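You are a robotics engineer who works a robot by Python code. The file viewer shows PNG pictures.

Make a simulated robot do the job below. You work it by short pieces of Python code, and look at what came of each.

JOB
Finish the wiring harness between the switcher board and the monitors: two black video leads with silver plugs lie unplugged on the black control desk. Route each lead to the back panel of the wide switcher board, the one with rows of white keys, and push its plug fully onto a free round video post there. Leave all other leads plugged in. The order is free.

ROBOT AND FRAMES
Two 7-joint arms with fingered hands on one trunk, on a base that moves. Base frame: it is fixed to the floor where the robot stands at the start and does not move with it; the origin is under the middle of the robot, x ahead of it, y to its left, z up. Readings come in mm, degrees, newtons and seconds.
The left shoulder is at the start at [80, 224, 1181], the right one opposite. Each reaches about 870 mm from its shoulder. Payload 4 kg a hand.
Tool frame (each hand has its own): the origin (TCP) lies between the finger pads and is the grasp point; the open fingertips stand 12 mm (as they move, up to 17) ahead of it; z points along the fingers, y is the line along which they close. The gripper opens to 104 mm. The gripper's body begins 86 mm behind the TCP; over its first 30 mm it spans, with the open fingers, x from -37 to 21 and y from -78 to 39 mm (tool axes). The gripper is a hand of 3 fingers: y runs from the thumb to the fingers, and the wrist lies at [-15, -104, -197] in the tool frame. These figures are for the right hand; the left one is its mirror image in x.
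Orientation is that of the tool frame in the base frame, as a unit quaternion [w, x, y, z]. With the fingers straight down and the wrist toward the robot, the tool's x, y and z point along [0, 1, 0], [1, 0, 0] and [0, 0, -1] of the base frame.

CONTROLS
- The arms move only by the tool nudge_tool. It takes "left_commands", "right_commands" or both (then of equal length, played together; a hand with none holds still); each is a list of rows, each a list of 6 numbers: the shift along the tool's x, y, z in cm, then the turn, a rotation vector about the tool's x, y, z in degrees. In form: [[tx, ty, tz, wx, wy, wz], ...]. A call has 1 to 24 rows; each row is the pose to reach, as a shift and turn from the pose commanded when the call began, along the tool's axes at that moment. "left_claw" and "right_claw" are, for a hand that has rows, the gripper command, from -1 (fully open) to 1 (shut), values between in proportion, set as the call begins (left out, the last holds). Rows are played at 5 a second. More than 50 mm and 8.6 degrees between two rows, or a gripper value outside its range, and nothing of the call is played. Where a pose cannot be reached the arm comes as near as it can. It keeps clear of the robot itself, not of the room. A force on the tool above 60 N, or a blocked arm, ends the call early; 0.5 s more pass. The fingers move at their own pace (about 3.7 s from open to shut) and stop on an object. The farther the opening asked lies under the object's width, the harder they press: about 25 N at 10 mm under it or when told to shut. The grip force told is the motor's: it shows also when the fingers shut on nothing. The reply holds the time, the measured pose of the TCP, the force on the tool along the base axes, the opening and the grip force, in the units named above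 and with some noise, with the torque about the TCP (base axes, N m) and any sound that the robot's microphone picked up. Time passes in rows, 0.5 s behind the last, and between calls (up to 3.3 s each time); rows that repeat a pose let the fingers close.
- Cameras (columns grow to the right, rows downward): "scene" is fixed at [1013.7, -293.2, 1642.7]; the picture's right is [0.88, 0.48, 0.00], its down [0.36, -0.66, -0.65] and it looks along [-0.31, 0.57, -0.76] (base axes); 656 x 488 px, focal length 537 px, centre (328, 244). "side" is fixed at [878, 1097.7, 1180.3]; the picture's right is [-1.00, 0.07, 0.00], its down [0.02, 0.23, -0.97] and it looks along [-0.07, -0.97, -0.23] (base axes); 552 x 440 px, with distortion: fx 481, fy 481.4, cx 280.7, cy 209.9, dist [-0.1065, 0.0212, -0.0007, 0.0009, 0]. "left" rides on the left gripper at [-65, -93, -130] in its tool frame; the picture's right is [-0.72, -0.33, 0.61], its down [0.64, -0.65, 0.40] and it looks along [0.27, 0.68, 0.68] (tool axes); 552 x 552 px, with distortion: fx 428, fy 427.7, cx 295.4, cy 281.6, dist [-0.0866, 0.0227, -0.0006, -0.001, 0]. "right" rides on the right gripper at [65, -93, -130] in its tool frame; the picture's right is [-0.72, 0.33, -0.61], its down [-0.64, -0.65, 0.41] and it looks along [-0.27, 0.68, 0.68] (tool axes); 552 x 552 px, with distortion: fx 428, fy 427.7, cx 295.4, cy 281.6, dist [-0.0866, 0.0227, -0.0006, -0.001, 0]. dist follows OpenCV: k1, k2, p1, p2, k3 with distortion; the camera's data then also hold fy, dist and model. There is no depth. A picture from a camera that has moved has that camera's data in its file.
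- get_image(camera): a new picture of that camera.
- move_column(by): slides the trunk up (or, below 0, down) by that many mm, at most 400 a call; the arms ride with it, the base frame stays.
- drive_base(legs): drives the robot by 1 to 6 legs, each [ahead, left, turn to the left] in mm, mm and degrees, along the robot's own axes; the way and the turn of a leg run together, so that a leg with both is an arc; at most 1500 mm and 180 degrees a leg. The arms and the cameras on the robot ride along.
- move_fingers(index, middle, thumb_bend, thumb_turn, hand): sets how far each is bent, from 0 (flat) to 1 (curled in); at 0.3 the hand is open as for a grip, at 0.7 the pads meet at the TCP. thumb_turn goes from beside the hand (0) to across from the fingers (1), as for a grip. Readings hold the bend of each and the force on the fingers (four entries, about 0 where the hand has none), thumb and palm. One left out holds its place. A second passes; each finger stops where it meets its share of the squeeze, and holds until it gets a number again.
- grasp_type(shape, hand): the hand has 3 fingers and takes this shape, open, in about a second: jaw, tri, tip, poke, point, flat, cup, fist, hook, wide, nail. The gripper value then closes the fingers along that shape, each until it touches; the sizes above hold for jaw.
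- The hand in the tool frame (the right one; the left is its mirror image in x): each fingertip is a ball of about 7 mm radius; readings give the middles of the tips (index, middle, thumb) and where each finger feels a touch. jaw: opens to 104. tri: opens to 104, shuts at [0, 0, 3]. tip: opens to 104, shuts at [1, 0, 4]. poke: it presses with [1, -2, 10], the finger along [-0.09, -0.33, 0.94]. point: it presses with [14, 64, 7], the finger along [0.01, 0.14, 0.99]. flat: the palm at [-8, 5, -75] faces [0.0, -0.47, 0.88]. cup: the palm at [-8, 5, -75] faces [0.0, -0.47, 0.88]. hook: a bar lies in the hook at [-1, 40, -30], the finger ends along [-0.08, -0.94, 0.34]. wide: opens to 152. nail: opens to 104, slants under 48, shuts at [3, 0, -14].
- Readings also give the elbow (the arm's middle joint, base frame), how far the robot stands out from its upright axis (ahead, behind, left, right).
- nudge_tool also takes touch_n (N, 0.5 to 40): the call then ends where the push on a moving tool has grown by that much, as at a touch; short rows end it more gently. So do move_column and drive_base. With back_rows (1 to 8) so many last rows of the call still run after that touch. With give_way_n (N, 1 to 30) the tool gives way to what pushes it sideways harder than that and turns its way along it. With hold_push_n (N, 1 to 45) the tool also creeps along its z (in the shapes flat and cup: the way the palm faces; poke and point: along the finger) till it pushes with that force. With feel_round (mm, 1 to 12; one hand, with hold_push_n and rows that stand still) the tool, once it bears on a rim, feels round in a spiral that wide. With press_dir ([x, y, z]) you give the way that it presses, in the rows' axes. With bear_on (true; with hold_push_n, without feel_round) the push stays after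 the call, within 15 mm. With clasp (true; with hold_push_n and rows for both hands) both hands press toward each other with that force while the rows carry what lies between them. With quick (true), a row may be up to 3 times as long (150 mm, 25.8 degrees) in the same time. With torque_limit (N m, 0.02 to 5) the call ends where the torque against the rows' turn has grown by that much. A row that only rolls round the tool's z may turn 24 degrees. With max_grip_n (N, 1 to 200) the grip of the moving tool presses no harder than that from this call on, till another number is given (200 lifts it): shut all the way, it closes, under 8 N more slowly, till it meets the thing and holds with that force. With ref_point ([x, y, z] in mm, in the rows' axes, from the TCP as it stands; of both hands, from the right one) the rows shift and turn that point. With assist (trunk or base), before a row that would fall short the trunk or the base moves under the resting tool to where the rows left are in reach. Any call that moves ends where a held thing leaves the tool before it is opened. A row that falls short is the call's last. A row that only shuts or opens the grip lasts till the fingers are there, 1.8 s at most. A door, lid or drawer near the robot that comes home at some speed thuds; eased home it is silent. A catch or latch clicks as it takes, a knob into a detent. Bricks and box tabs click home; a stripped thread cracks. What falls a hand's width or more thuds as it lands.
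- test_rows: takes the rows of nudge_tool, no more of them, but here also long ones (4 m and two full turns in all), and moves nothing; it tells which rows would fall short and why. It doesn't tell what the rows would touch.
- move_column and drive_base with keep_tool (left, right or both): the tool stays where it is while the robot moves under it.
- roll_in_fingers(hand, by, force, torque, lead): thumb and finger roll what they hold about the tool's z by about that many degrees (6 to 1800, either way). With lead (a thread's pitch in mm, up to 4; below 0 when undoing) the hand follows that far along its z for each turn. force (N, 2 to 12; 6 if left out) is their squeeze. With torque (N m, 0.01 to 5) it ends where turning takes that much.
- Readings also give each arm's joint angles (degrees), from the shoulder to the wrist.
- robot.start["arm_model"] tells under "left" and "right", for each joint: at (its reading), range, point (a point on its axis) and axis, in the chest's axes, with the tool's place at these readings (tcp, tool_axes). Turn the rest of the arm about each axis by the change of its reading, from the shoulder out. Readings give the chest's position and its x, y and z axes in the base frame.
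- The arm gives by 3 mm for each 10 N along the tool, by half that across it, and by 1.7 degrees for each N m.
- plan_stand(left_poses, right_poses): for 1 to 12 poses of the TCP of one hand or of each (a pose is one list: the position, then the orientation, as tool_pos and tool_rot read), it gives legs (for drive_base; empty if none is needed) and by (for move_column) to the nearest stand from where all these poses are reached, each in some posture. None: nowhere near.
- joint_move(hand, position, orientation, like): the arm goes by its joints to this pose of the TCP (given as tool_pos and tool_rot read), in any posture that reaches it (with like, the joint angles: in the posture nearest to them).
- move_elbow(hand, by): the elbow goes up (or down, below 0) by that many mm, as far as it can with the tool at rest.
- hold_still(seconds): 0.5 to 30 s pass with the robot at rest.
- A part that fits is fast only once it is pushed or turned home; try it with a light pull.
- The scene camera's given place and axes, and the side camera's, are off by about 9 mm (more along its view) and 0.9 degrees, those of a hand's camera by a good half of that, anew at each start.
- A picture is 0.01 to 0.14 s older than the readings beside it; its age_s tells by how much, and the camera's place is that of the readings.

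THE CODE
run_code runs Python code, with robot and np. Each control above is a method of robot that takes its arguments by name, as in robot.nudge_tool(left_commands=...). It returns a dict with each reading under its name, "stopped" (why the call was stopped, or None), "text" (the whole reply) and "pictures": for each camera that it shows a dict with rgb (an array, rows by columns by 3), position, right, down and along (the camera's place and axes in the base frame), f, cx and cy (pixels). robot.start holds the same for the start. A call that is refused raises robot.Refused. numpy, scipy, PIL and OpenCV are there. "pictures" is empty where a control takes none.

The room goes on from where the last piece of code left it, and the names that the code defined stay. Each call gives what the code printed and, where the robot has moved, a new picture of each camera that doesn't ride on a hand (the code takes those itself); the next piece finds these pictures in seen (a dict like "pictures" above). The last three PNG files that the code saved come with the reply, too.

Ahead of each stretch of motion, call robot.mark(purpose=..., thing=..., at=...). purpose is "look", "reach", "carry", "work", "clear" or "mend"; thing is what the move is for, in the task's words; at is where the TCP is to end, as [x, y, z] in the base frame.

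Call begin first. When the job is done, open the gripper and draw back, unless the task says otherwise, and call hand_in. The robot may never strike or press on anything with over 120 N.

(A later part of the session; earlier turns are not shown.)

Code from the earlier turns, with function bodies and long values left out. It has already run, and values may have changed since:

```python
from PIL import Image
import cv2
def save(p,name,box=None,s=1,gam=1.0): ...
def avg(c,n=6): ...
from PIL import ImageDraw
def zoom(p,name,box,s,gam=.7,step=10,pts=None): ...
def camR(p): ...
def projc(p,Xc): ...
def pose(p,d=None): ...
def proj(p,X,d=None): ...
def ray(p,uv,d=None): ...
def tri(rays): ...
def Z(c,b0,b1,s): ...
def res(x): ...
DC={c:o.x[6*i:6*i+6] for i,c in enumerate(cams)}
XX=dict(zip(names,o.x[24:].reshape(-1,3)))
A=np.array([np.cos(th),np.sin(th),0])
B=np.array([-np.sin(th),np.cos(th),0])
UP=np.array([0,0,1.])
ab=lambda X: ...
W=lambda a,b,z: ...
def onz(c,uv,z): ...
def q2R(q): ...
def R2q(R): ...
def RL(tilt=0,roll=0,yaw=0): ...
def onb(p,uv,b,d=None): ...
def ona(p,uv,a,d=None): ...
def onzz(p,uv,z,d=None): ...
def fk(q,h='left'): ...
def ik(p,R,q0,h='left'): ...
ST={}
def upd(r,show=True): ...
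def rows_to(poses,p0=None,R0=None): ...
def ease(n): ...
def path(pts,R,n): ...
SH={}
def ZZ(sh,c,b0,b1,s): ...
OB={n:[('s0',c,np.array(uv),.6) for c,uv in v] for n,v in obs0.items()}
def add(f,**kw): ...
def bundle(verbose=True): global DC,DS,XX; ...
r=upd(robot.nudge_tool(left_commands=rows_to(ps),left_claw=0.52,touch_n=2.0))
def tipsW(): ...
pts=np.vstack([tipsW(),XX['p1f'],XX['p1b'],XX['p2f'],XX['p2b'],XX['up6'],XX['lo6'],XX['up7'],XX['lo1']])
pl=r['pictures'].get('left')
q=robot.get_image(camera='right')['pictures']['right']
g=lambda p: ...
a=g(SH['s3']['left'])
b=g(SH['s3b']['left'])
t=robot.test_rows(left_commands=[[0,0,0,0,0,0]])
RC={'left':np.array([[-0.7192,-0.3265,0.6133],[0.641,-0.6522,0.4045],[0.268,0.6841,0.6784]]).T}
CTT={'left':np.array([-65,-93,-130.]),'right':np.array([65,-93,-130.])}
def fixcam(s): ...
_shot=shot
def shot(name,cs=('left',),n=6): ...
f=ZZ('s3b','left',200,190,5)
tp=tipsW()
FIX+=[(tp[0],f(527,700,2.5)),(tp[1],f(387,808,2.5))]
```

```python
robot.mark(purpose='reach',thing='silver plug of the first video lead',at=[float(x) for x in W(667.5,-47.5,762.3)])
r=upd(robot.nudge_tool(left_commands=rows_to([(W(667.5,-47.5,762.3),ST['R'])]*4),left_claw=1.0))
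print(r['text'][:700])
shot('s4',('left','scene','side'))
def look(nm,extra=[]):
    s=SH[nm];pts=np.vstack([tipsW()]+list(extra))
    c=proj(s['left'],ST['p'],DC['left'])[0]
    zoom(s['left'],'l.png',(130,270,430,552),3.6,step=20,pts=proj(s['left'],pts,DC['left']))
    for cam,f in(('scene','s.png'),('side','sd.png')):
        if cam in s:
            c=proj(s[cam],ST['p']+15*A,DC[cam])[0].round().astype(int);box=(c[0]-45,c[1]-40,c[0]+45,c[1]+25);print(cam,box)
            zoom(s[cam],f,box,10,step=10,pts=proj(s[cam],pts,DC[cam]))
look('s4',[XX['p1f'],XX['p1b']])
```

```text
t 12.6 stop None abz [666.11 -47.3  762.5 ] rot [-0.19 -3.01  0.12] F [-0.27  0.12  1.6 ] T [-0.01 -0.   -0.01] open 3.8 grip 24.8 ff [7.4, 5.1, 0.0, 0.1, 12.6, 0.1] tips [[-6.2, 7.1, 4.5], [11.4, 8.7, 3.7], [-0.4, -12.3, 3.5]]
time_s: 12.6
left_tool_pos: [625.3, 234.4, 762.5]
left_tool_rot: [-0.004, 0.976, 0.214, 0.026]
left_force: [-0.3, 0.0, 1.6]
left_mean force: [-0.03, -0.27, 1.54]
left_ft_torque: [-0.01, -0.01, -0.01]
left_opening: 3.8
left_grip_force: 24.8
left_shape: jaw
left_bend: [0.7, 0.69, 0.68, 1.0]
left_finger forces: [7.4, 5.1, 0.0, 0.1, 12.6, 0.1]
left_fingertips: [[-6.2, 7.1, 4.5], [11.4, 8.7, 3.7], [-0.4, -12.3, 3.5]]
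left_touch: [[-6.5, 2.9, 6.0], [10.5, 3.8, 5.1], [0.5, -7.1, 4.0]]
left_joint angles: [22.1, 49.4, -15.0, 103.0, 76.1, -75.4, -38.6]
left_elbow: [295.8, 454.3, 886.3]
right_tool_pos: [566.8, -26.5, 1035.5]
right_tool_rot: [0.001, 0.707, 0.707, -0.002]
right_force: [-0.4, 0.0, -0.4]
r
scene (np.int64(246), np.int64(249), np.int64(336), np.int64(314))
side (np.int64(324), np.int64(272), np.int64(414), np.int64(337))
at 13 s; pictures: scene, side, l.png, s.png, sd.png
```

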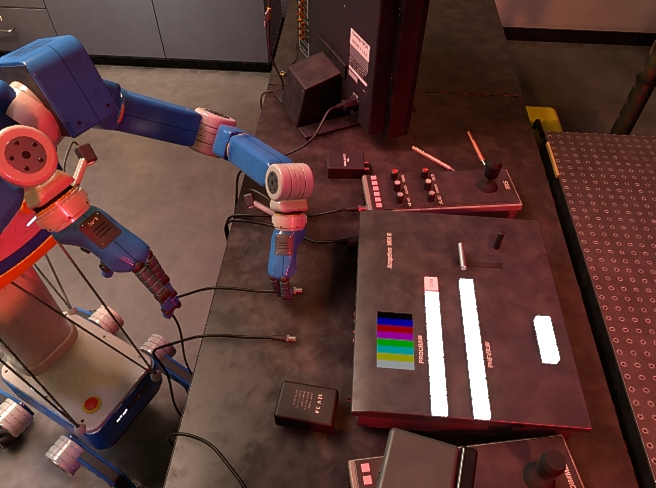

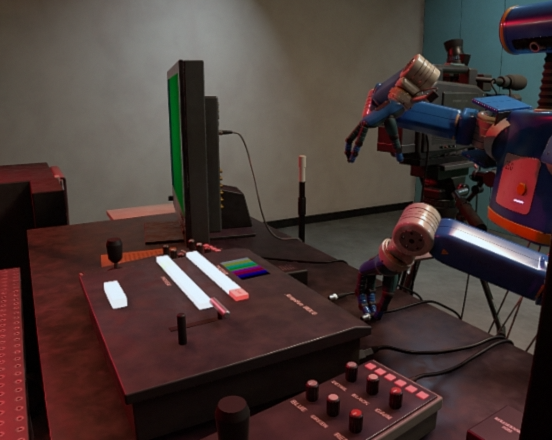

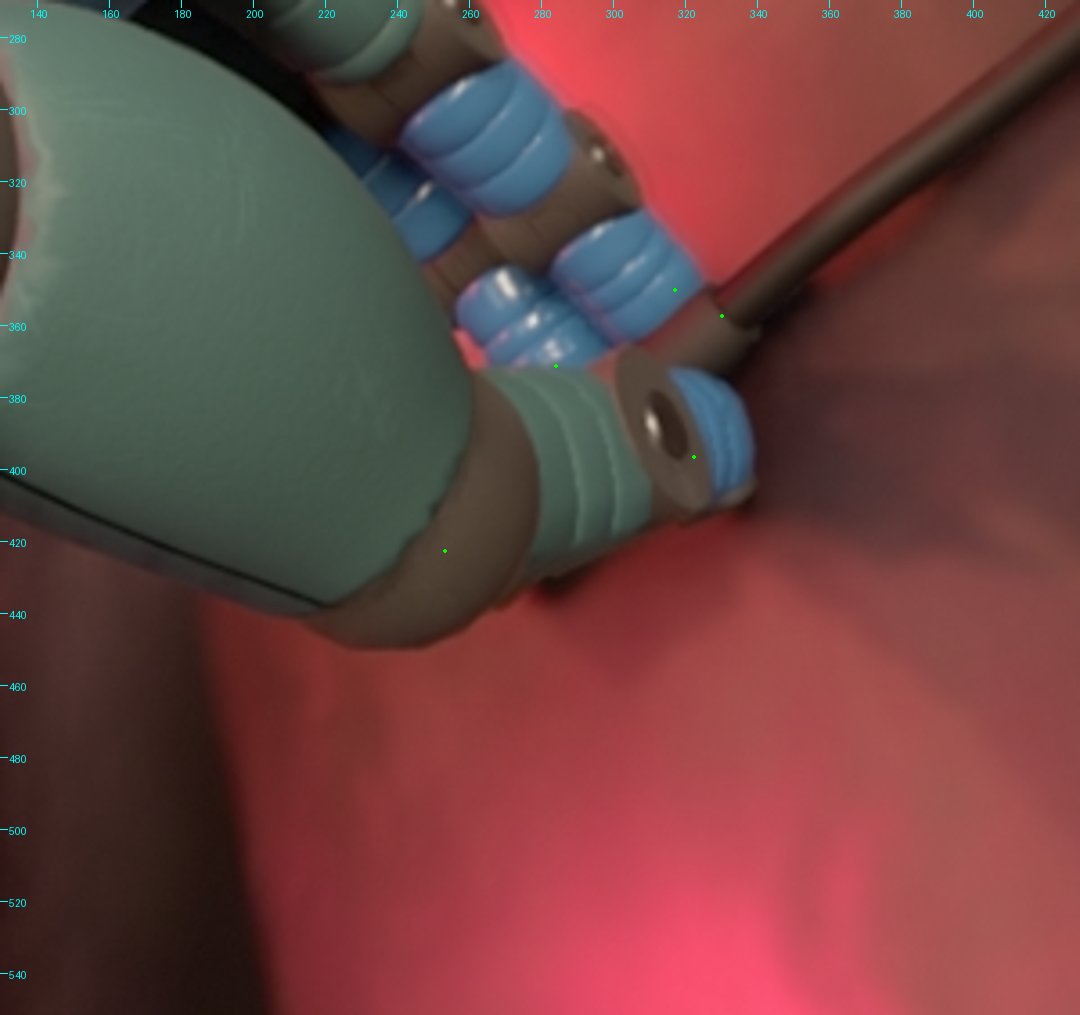

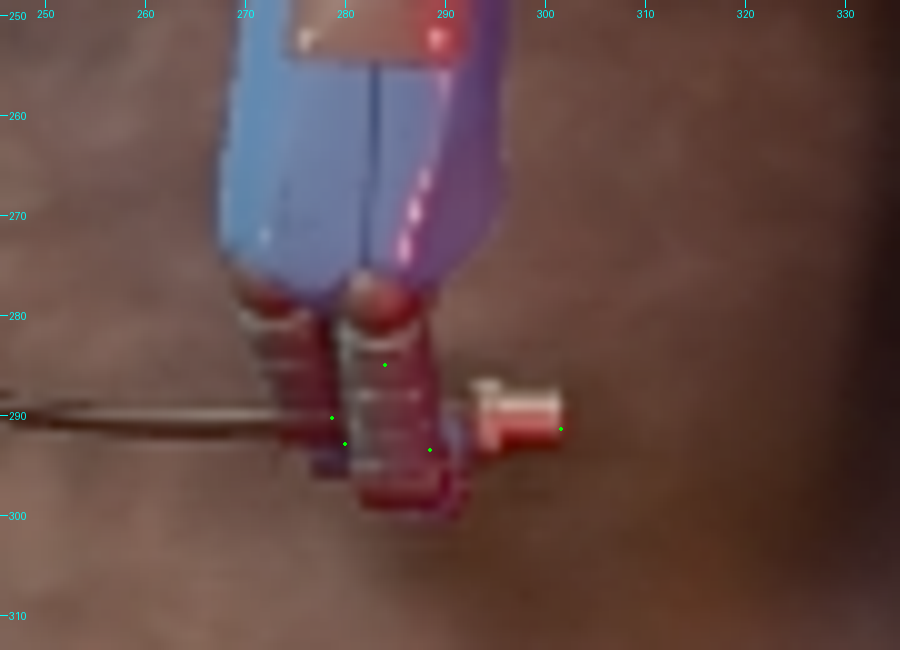

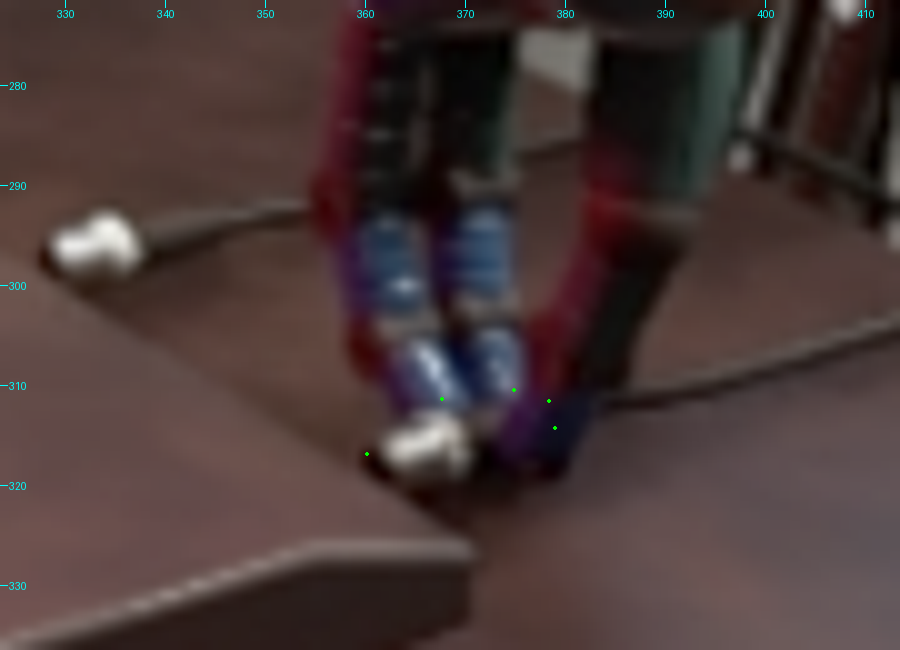

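```python
robot.mark(purpose='carry',thing='first video lead to a free video post',at=[float(x) for x in W(768,-47,799)])
r=upd(robot.nudge_tool(left_commands=rows_to(path([W(674,-47.3,782),W(705,-47.2,799)],RL(3),8))))
print(r['left_touch'])
shot('s5',('left','scene','side'),10)
ph=lambda v:ST['p']+ST['R']@np.array(v,float)
PF=SH['s4']['R'].T@(W(703.2,-45.3,757.2)-SH['s4']['p']);PB=SH['s4']['R'].T@(W(656.5,-45.5,757.2)-SH['s4']['p']);print(PF,PB)
look('s5',[ph(PF),ph(PB),XX['up6']])
```

```text
t 15.2 stop None abz [705.62 -47.25 798.3 ] rot [-0.16 -2.9  -0.01] F [-0.04 -0.09 -0.3 ] T [ 0.01  0.02 -0.01] open 2.9 grip 25.2 ff [13.8, 10.4, 0.1, 0.1, 23.7, 0.1] tips [[-4.9, 6.7, 3.2], [9.7, 7.4, 4.4], [0.0, -10.6, 3.1]]
[[-5.1, 3.6, 4.2], [9.4, 3.7, 4.3], [2.2, -7.5, 4.2]]
[36.76 -1.95  7.23] [-9.87 -1.84  4.78]
scene (np.int64(265), np.int64(240), np.int64(355), np.int64(305))
side (np.int64(309), np.int64(259), np.int64(399), np.int64(324))
at 15 s; pictures: scene, side, l.png, s.png, sd.png
```

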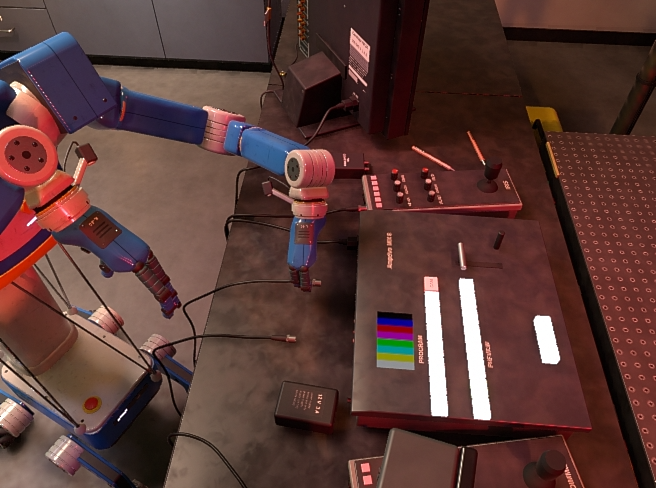

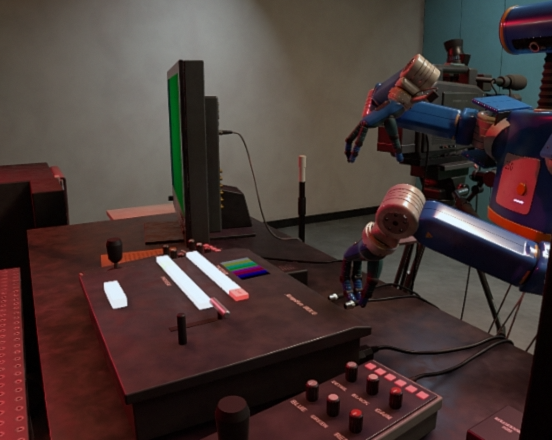

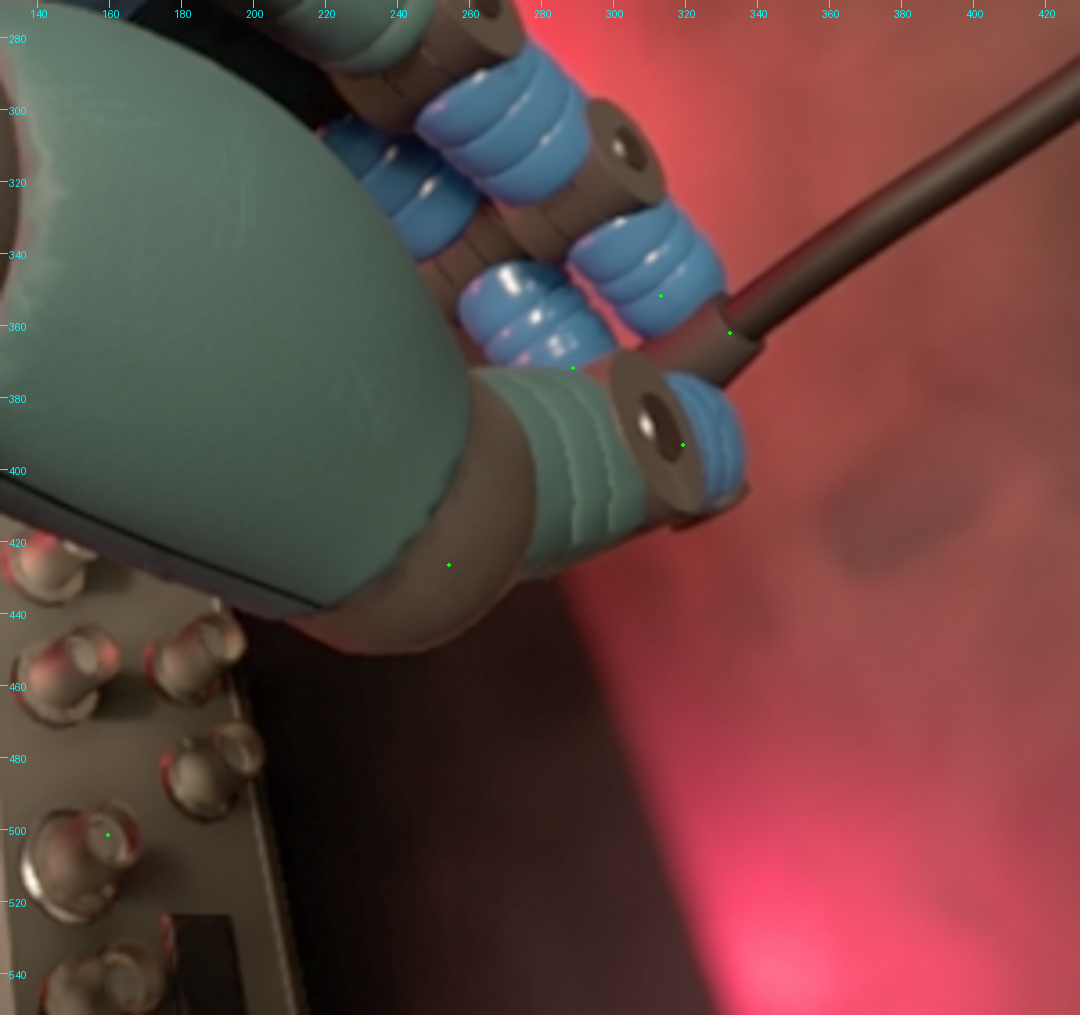

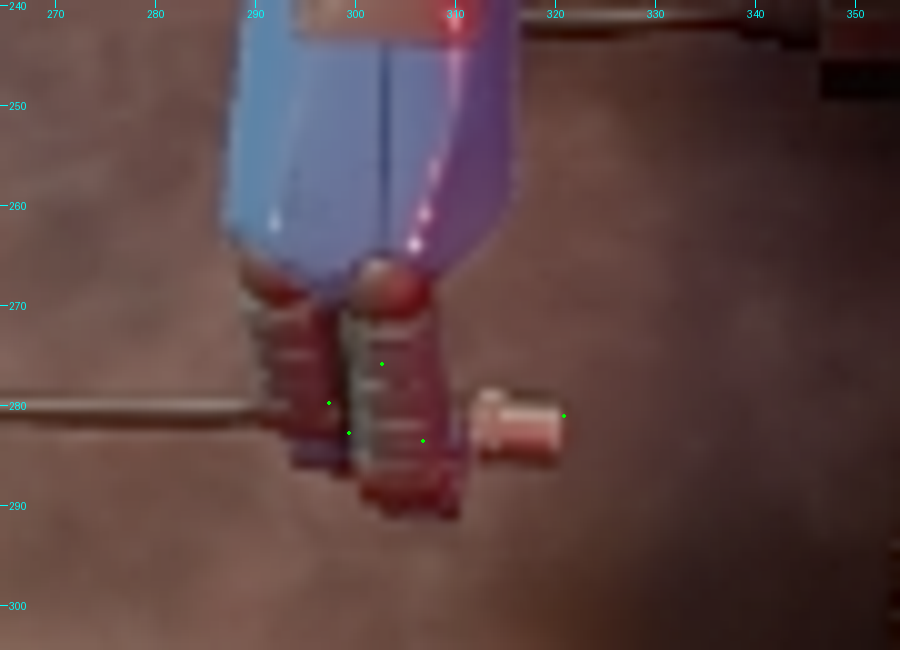

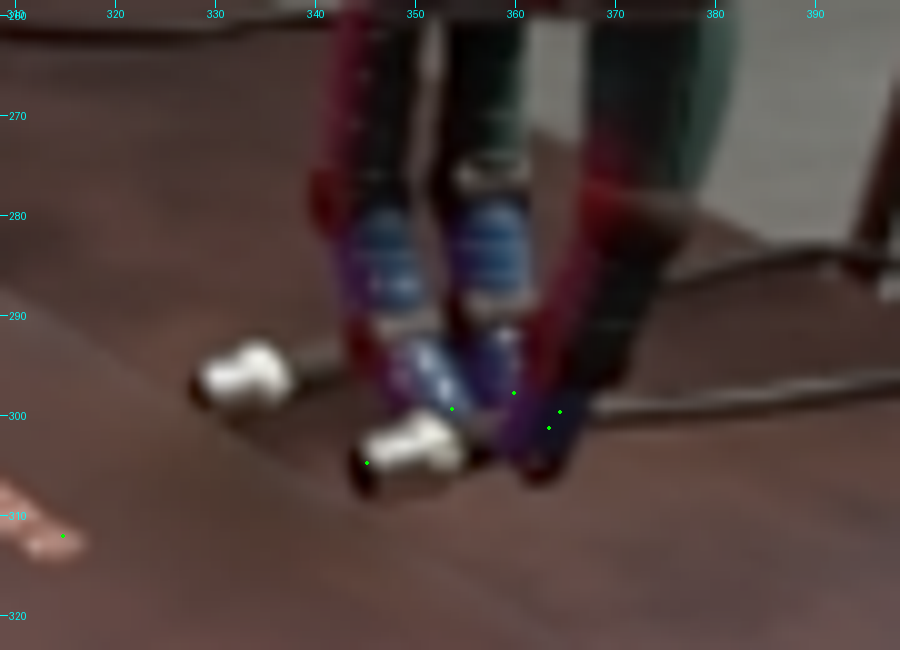

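```python
from scipy.ndimage import map_coordinates
def outline(p,d,pf,pb,prof):
    ax=(pb-pf)/np.linalg.norm(pb-pf);u=np.cross(ax,UP);u/=np.linalg.norm(u);v=np.cross(ax,u);t=np.linspace(0,2*np.pi,41)
    return [proj(p,pf+s*ax+rr*(np.outer(np.cos(t),u)+np.outer(np.sin(t),v)),d) for s,rr in prof]
PROF=[(0,6.3),(13,7.3),(18,7.3),(46.6,3.7)]
def panel(p,d,c,hw,s,pf=None,pb=None,gam=.6):
    c=np.round(c).astype(int);box=(c[0]-hw,c[1]-hw*2//3,c[0]+hw,c[1]+hw*2//3)
    im=Image.fromarray((255*(np.clip(p['rgb'],0,255)/255)**gam).astype(np.uint8)).crop(box);im=im.resize((int(im.width*s),int(im.height*s)),Image.LANCZOS)
    if pf is not None:
        dr=ImageDraw.Draw(im)
        for o in outline(p,d,pf,pb,PROF): dr.line([tuple(q) for q in (o-box[:2]+.5)*s],fill=(0,255,0))
    return im,box
def sheet(ims,name,nc=2):
    w=max(i.width for i in ims);h=max(i.height for i in ims);o=Image.new('RGB',(w*nc,h*-(-len(ims)//nc)))
    for k,i in enumerate(ims): o.paste(i,(k%nc*w,k//nc*h))
    o.save(name)
def match(pa,ca,pb_,cb,hw,hh):
    yy,xx=np.mgrid[-hh:hh+.01:.5,-hw:hw+.01:.5];ga,gb=g(pa),g(pb_)
    T=map_coordinates(ga,[ca[1]+yy,ca[0]+xx],order=3);T=(T-T.mean())/T.std();best=(-2,)
    from scipy.ndimage import spline_filter
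    sb=spline_filter(gb)
    for dy in np.arange(-4,4.01,.1):
        for dx in np.arange(-3,3.01,.1):
            I=map_coordinates(sb,[cb[1]+dy+yy,cb[0]+dx+xx],order=3,prefilter=False);sc=((I-I.mean())*T).mean()/I.std()
            if sc>best[0]:best=(sc,dx,dy)
    return best
def plugfit(nm,key,uvb):
    s=SH[nm];f0,b0=XX[key+'f'],XX[key+'b'];k=9/46.6;m0=f0+k*(b0-f0);m1=ph(PF+k*(PB-PF));rays=[]
    for c in('scene','side'):
        ca=proj(SH['s1'][c],m0,DC[c])[0];cb=proj(s[c],m1,DC[c])[0];b=match(SH['s1'][c],ca,s[c],cb,5.5,4.5);print(c,np.round(b,2));rays.append(ray(s[c],cb+b[1:],DC[c]))
    m=tri(rays);print('mid',ab(m),'tool',s['R'].T@(m-s['p']));return m
m=plugfit('s5','p1',None)
ims=[]
for c in('scene','side'):
    ims.append(panel(SH['s1'][c],DC[c],proj(SH['s1'][c],XX['p1f']-15*A,DC[c])[0],18,15,XX['p1f'],XX['p1b'])[0])
    ims.append(panel(SH['s5'][c],DC[c],proj(SH['s1'][c],ph(PF)-15*A,DC[c])[0],18,15,ph(PF),ph(PB))[0])
i,bx=panel(SH['s3b']['left'],DC['left'],(315,365),54,5,XX['p1f'],XX['p1b']);ims.append(i)
i,bx=panel(SH['s5']['left'],DC['left'],(315,365),54,5,ph(PF),ph(PB));ims.append(i);print(bx)
sheet(ims,'m.png')
```

```text
scene [0.92 0.1  1.2 ]
side [ 0.97 -0.6  -0.1 ]
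mid [733.81 -47.52 792.2 ] tool [27.85  0.24  7.52]
(np.int64(261), np.int64(329), np.int64(369), np.int64(401))
at 15 s; pictures: m.png
```

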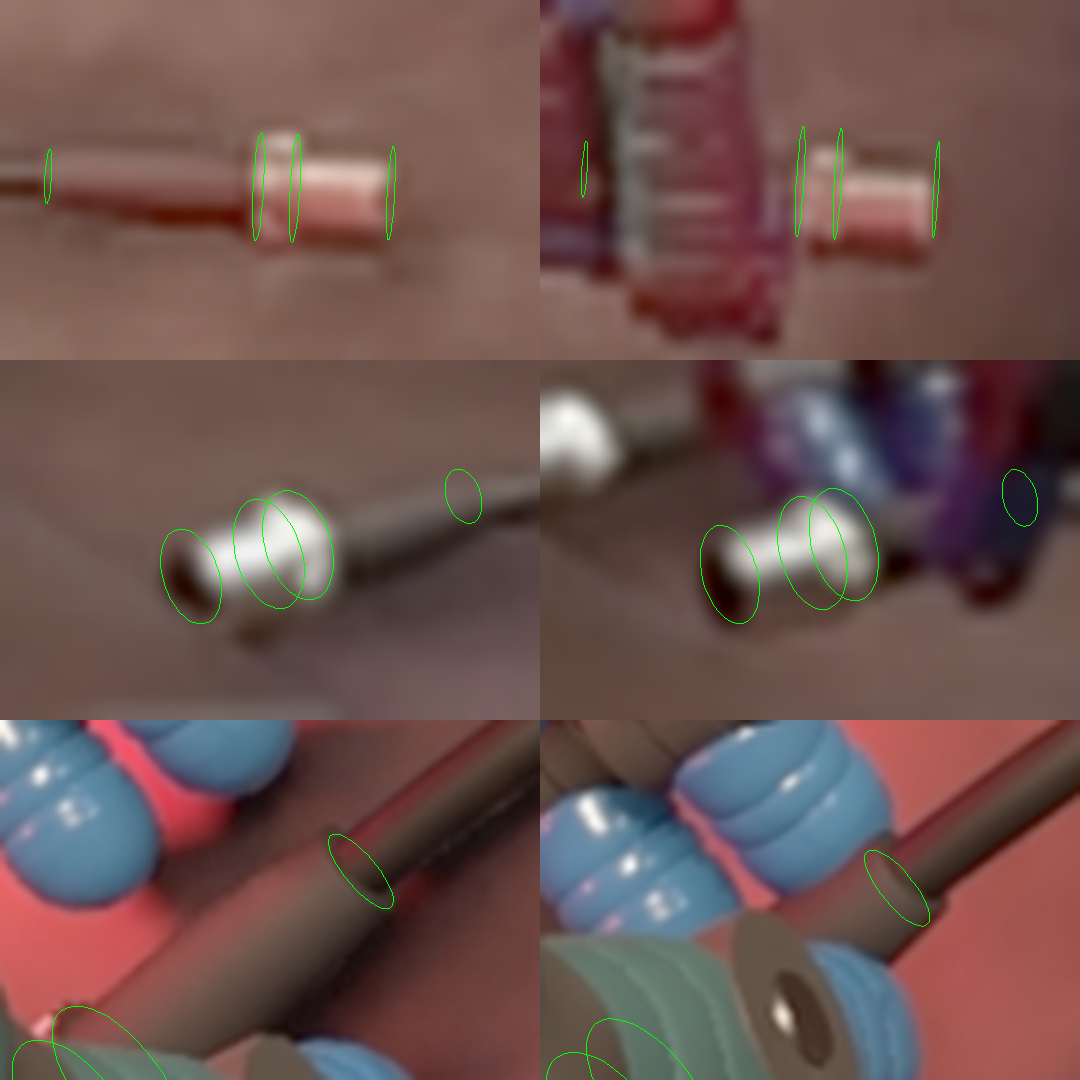

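```python
PF=np.array([36.3,0.4,7.9]);PB=np.array([-10.8,-0.9,5.2])
def pose_for(front,R): return front-R@PF
R1=RL(3.3,0,1.4);print(ab(R1@(PF-PB))/np.linalg.norm(PF-PB))
post=XX['up6']
tgt=pose_for(post-8*A,R1);print(ab(tgt))
robot.mark(purpose='carry',thing='first video lead to a free video post',at=[float(x) for x in tgt])
r=upd(robot.nudge_tool(left_commands=rows_to(path([tgt],R1,8))))
print(r['left_touch'],ab(ph(PF)))
shot('s6',('left','scene','side','right'),8)
look('s6',[ph(PF),ph(PB),XX['up6']]+[post+B*k for k in (18,36)])
zoom(SH['s6']['left'],'l2.png',(0,0,552,552),2,step=40,pts=proj(SH['s6']['left'],[ph(PF),ph(PB),post],DC['left']))
```

```text
[ 1. -0.  0.]
[766.76 -45.61 799.92]
t 16.9 stop stopped in row 6 (left hand): the held thing left the tool; the commanded pose is now the measured one abz [748.77 -46.23 799.5 ] rot [ 0.26 -3.11  0.46] F [0.37 1.04 0.  ] T [-0.01  0.    0.02] open 0.3 grip 25.2 ff [0.1, 0.0, 0.0, 0.0, 0.0, 0.0] tips [[-7.8, -0.2, 1.6], [10.1, 4.0, 2.9], [1.6, 1.8, -1.0]]
Traceback (most recent call last):
  File "code21", line 9, in <module>
    print(r['left_touch'],ab(ph(PF)))
          ~^^^^^^^^^^^^^^
KeyError: 'left_touch'
at 17 s; pictures: scene, side
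```

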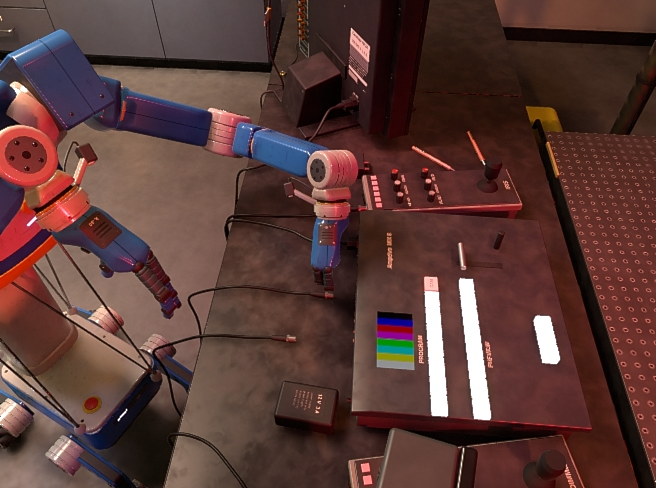

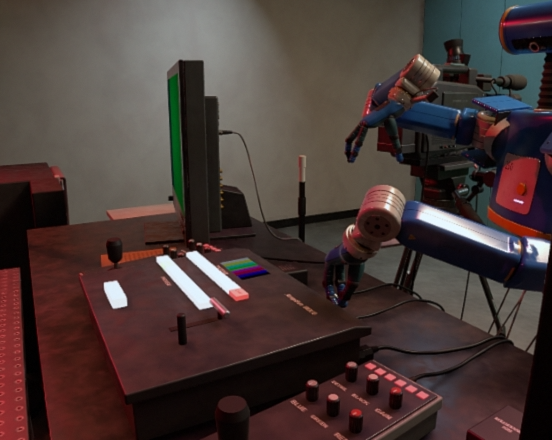

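```python
print(r['text'])
shot('s6',('left','scene','side','right'),8)
look('s6',[ph(PF),ph(PB),XX['up6']])
zoom(SH['s6']['left'],'l2.png',(0,0,552,552),2,step=40,pts=proj(SH['s6']['left'],[ph(PF),ph(PB),post],DC['left']))
zoom(SH['s6']['scene'],'s.png',(270,255,370,320),10,step=10)
zoom(SH['s6']['left'],'l.png',(180,300,440,552),4.4,step=20)
```

```text
time_s: 16.9
left_tool_pos: [700.0, 269.8, 799.5]
left_tool_rot: [-0.008, 0.976, 0.217, 0.026]
left_force: [-0.1, 1.1, 0.0]
left_ft_torque: [-0.01, 0.0, 0.02]
left_opening: 0.3
left_grip_force: 25.2
left_shape: jaw
left_bend: [0.72, 0.71, 0.72, 1.0]
left_finger forces: [0.1, 0.0, 0.0, 0.0, 0.0, 0.0]
left_fingertips: [[-7.8, -0.2, 1.6], [10.1, 4.0, 2.9], [1.6, 1.8, -1.0]]
left_joint angles: [35.3, 48.3, -15.9, 85.1, 79.5, -79.8, -46.2]
left_elbow: [353.4, 436.1, 919.2]
right_tool_pos: [567.0, -26.3, 1035.4]
right_tool_rot: [0.001, 0.707, 0.707, -0.002]
right_force: [-0.4, 0.1, 0.7]
right_ft_torque: [0.02, -0.01, 0.02]
right_opening: 103.8
right_grip_force: 0.0
right_shape: jaw
right_bend: [0.3, 0.3, 0.3, 0.97]
right_finger forces: [0.0, 0.0, 0.1, 0.1, 0.0, 0.0]
right_fingertips: [[5.7, 58.0, 3.7], [-10.3, 58.7, 4.3], [0.2, -59.3, 2.7]]
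right_joint angles: [89.9, 47.9, -52.6, 121.9, -108.6, 105.0, -93.5]
right_elbow: [464.0, -352.1, 1148.2]
left joints allow a turn about the tool's z of: [130.0, -120.0]
trunk travel left (down, up): [-484.0, 456.0]
robot x, y, heading: [90.9, 4.4, -0.1]
stands out: [647.0, 344.0, 515.0, 418.0]
chest position: [91.5, 1.8, 1067.1]
chest axes: [[1.0, -0.0018, -0.0029], [0.0018, 1.0, -0.0009], [0.0029, 0.0009, 1.0]]
stopped in row 6 (left hand): the held thing left the tool; the commanded pose is now the measured one
scene (np.int64(287), np.int64(240), np.int64(377), np.int64(305))
side (np.int64(291), np.int64(264), np.int64(381), np.int64(329))
at 17 s; pictures: l2.png, s.png, l.png
```

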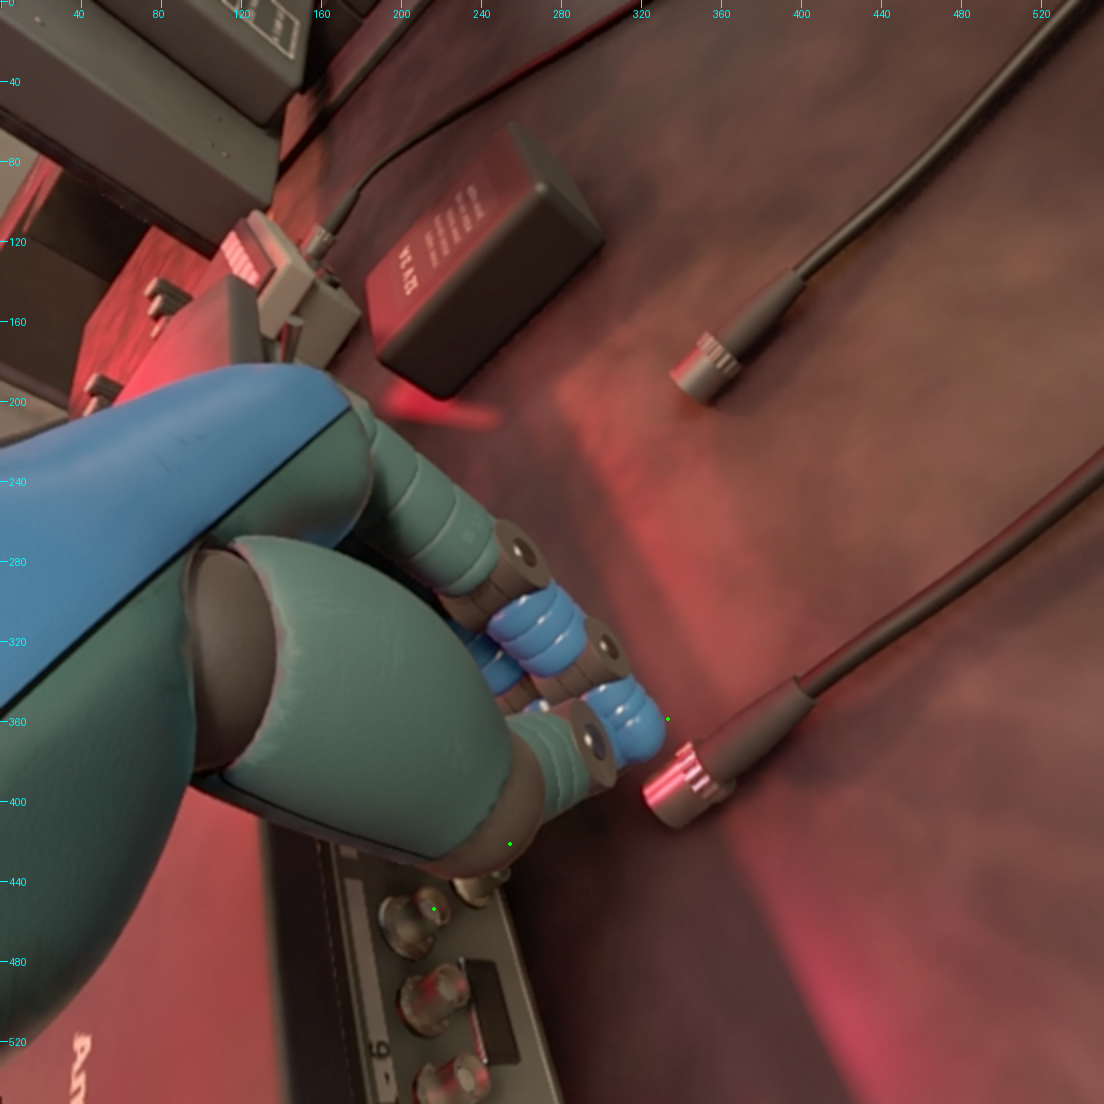

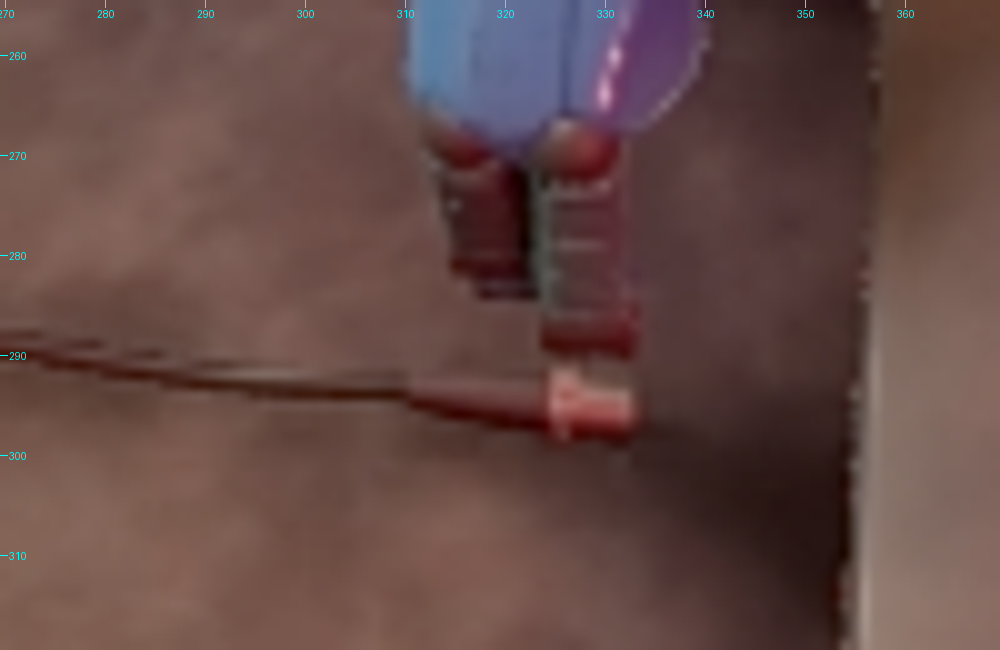

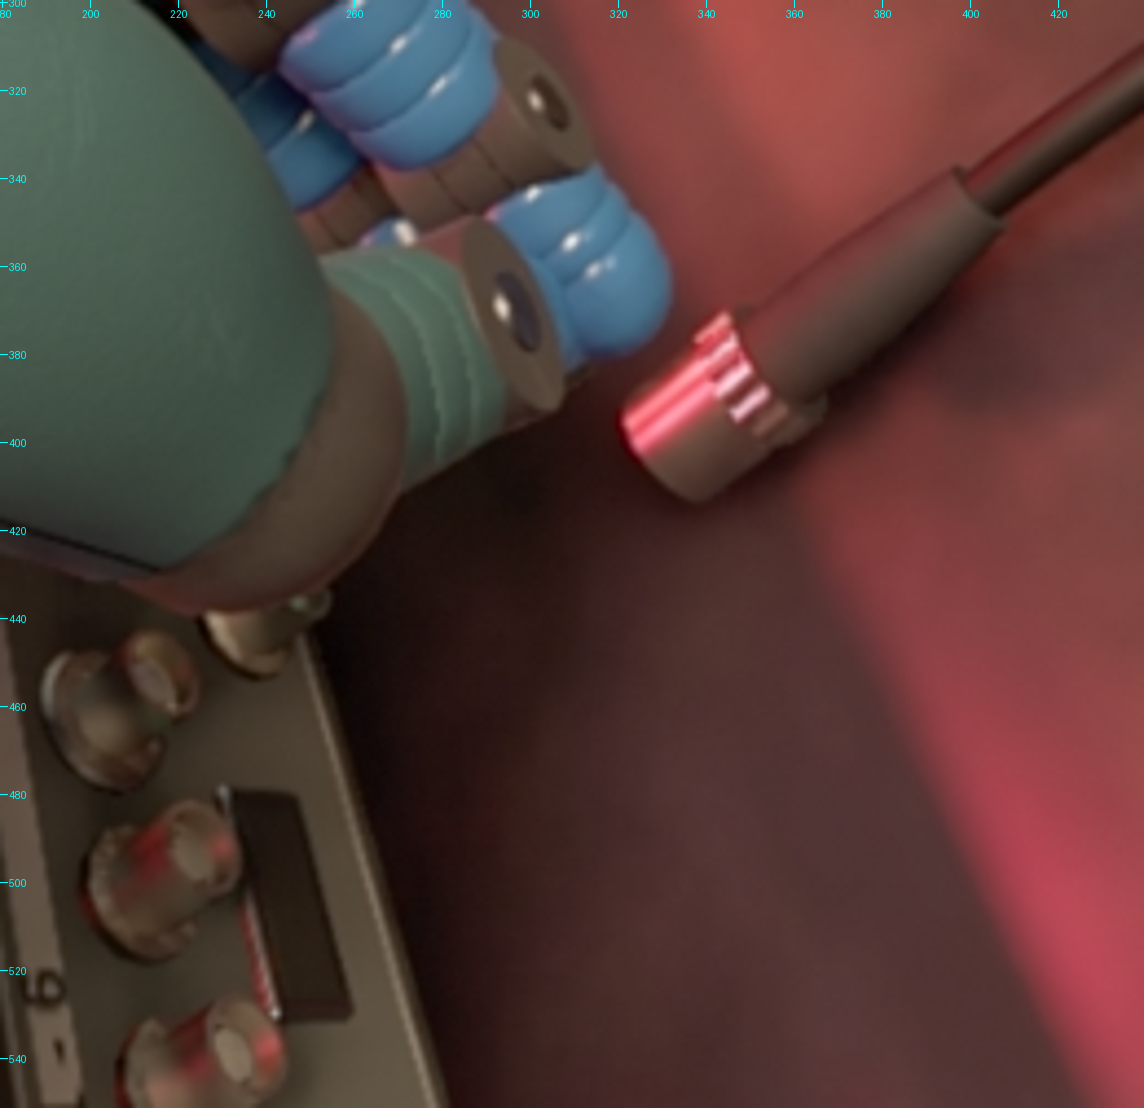

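```python
add(ZZ('s6','left',180,300,4.4),q1b=(979,195),q1f=(663,454),up6=(160,673),up5=(201,849))
add(ZZ('s6','scene',270,255,10),q1f=(637,414),q1b=(408,390))
add(ZZ('s6','left',0,0,2),p2b=(798,276),p2f=(686,389))
add(ZZ('s5','left',130,270,3.6),up6=(112,835),up5=(130,981,1))
add(ZZ('s1','left',340,150,6),up5=(398,759))
bundle(False)
for n in ['q1f','q1b','p1f','p1b','p2f','p2b','up6','up5','lo6','lo5','lo1']: print(n,ab(XX[n]))
for n in ['q1f','q1b']: print(ab(onzz(SH['s6']['left'],OB[n][0][2],757.3,DC['left'])))
PROF=[(0,6.3),(12,7.4),(18,7.4),(18,5.3),(46.6,3.7)]
sheet([panel(SH['s6']['left'],DC['left'],(365,372),66,6,XX['q1f'],XX['q1b'])[0],panel(SH['s6']['left'],DC['left'],(370,165),66,6,XX['p2f'],XX['p2b'])[0]],'m.png',1)
sheet([panel(SH[k]['left'],DC['left'],(315,370),75,4)[0] for k in('s3b','s4','s5','s6')],'m2.png',2)
```

```text
{'scene': array([ 0.15, -1.35,  3.64,  0.46,  0.18,  0.02]), 'side': array([-1.99, -1.83,  0.94, -0.23,  0.16,  0.05]), 'left': array([-1.94, -0.77, -0.45,  0.15,  0.12, -0.45]), 'right': array([-1.5 ,  0.84, -0.37,  0.09,  0.14, -0.1 ])} 35.27040352859584
{('s0', 'left'): array([ 0.38,  0.21,  0.6 , -0.04,  0.01,  0.01]), ('s0', 'right'): array([ 0.24,  0.52,  0.47, -0.01,  0.02, -0.  ]), ('s1', 'left'): array([ 0.01, -0.08, -0.21,  0.11,  0.04,  0.01]), ('s1', 'right'): array([-0.  , -0.07,  0.02,  0.03,  0.  ,  0.  ]), ('s2', 'left'): array([ 0.08, -0.15,  0.06,  0.04,  0.01,  0.01]), ('s2', 'right'): array([-0.04,  0.04, -0.06, -0.01, -0.01, -0.01]), ('s3b', 'left'): array([ 0.1 ,  0.1 , -0.19, -0.02,  0.02, -0.02]), ('s5', 'left'): array([-0.3 , -0.07, -0.02,  0.01, -0.04,  0.02]), ('s6', 'left'): array([ 0.1 ,  0.39,  0.32, -0.06, -0.01, -0.07])}
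q1f [767.84 -51.74 755.74]
q1b [720.87 -51.29 758.41]
p1f [702.91 -46.68 757.52]
p1b [656.25 -47.34 757.86]
p2f [ 702.25 -156.01  757.53]
p2b [ 656.54 -156.41  758.04]
up6 [811.1  -44.89 794.6 ]
up5 [810.27 -25.76 795.33]
lo6 [ 810.87 -159.34  770.08]
lo5 [ 810.89 -140.57  770.18]
lo1 [810.5 -59.  770.6]
[766.9  -51.37 757.3 ]
[720.88 -52.37 757.3 ]
at 17 s; pictures: m.png, m2.png
```

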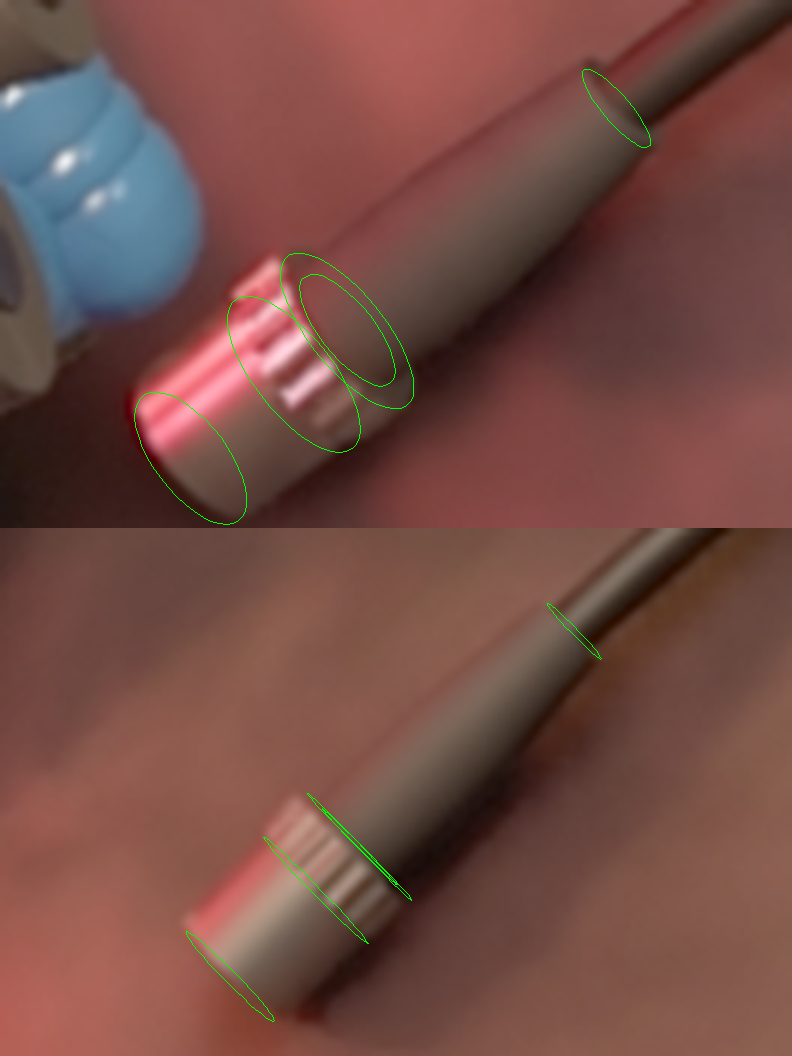

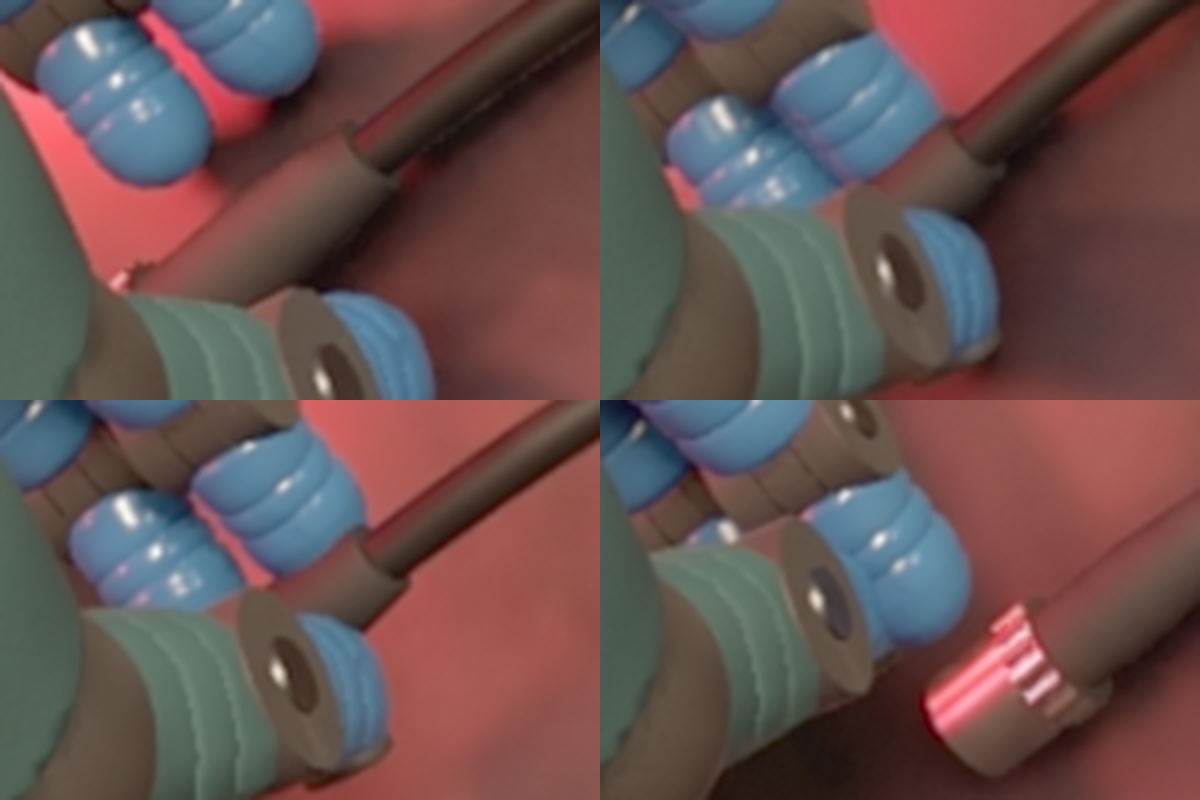

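```python
g1=W(734.4,-52.6,761.3);Rg=RL(1,2,0);print(ab(Rg[:,1]))
robot.mark(purpose='mend',thing='silver plug of the first video lead, which slipped',at=[float(x) for x in g1])
ps=path([W(735.5,-52,785),W(734.4,-52.6,764.5)],Rg,8)+[(W(734.4,-52.6,z),Rg) for z in (763.5,762.6,761.8,761.2)]
r=upd(robot.nudge_tool(left_commands=rows_to(ps),left_claw=0.62,touch_n=4.0))
print(r.get('left_touch'),ab(tipsW()))
shot('s7',('left','scene'),6)
look('s7',[XX['q1f'],XX['q1b'],XX['up6']])
```

```text
[ 0.   -1.   -0.03]
t 19.8 stop None abz [733.63 -52.38 763.  ] rot [ 2.2  -1.18  0.1 ] F [-0.23  0.22  1.7 ] T [-0.04  0.01 -0.01] open 20.6 grip 0.1 ff [2.2, 0.6, 0.0, 0.0, 0.1, 0.0] tips [[-6.2, 16.1, 3.8], [11.2, 16.9, 4.3], [-0.1, -17.6, 2.7]]
[[-10.0, 16.4, 12.0], [5.5, 14.9, 12.3], None] [[727.54 -68.33 758.46]
 [744.95 -69.09 758.29]
 [733.55 -34.69 760.98]]
scene (np.int64(279), np.int64(253), np.int64(369), np.int64(318))
at 20 s; pictures: scene, side, l.png, s.png
```

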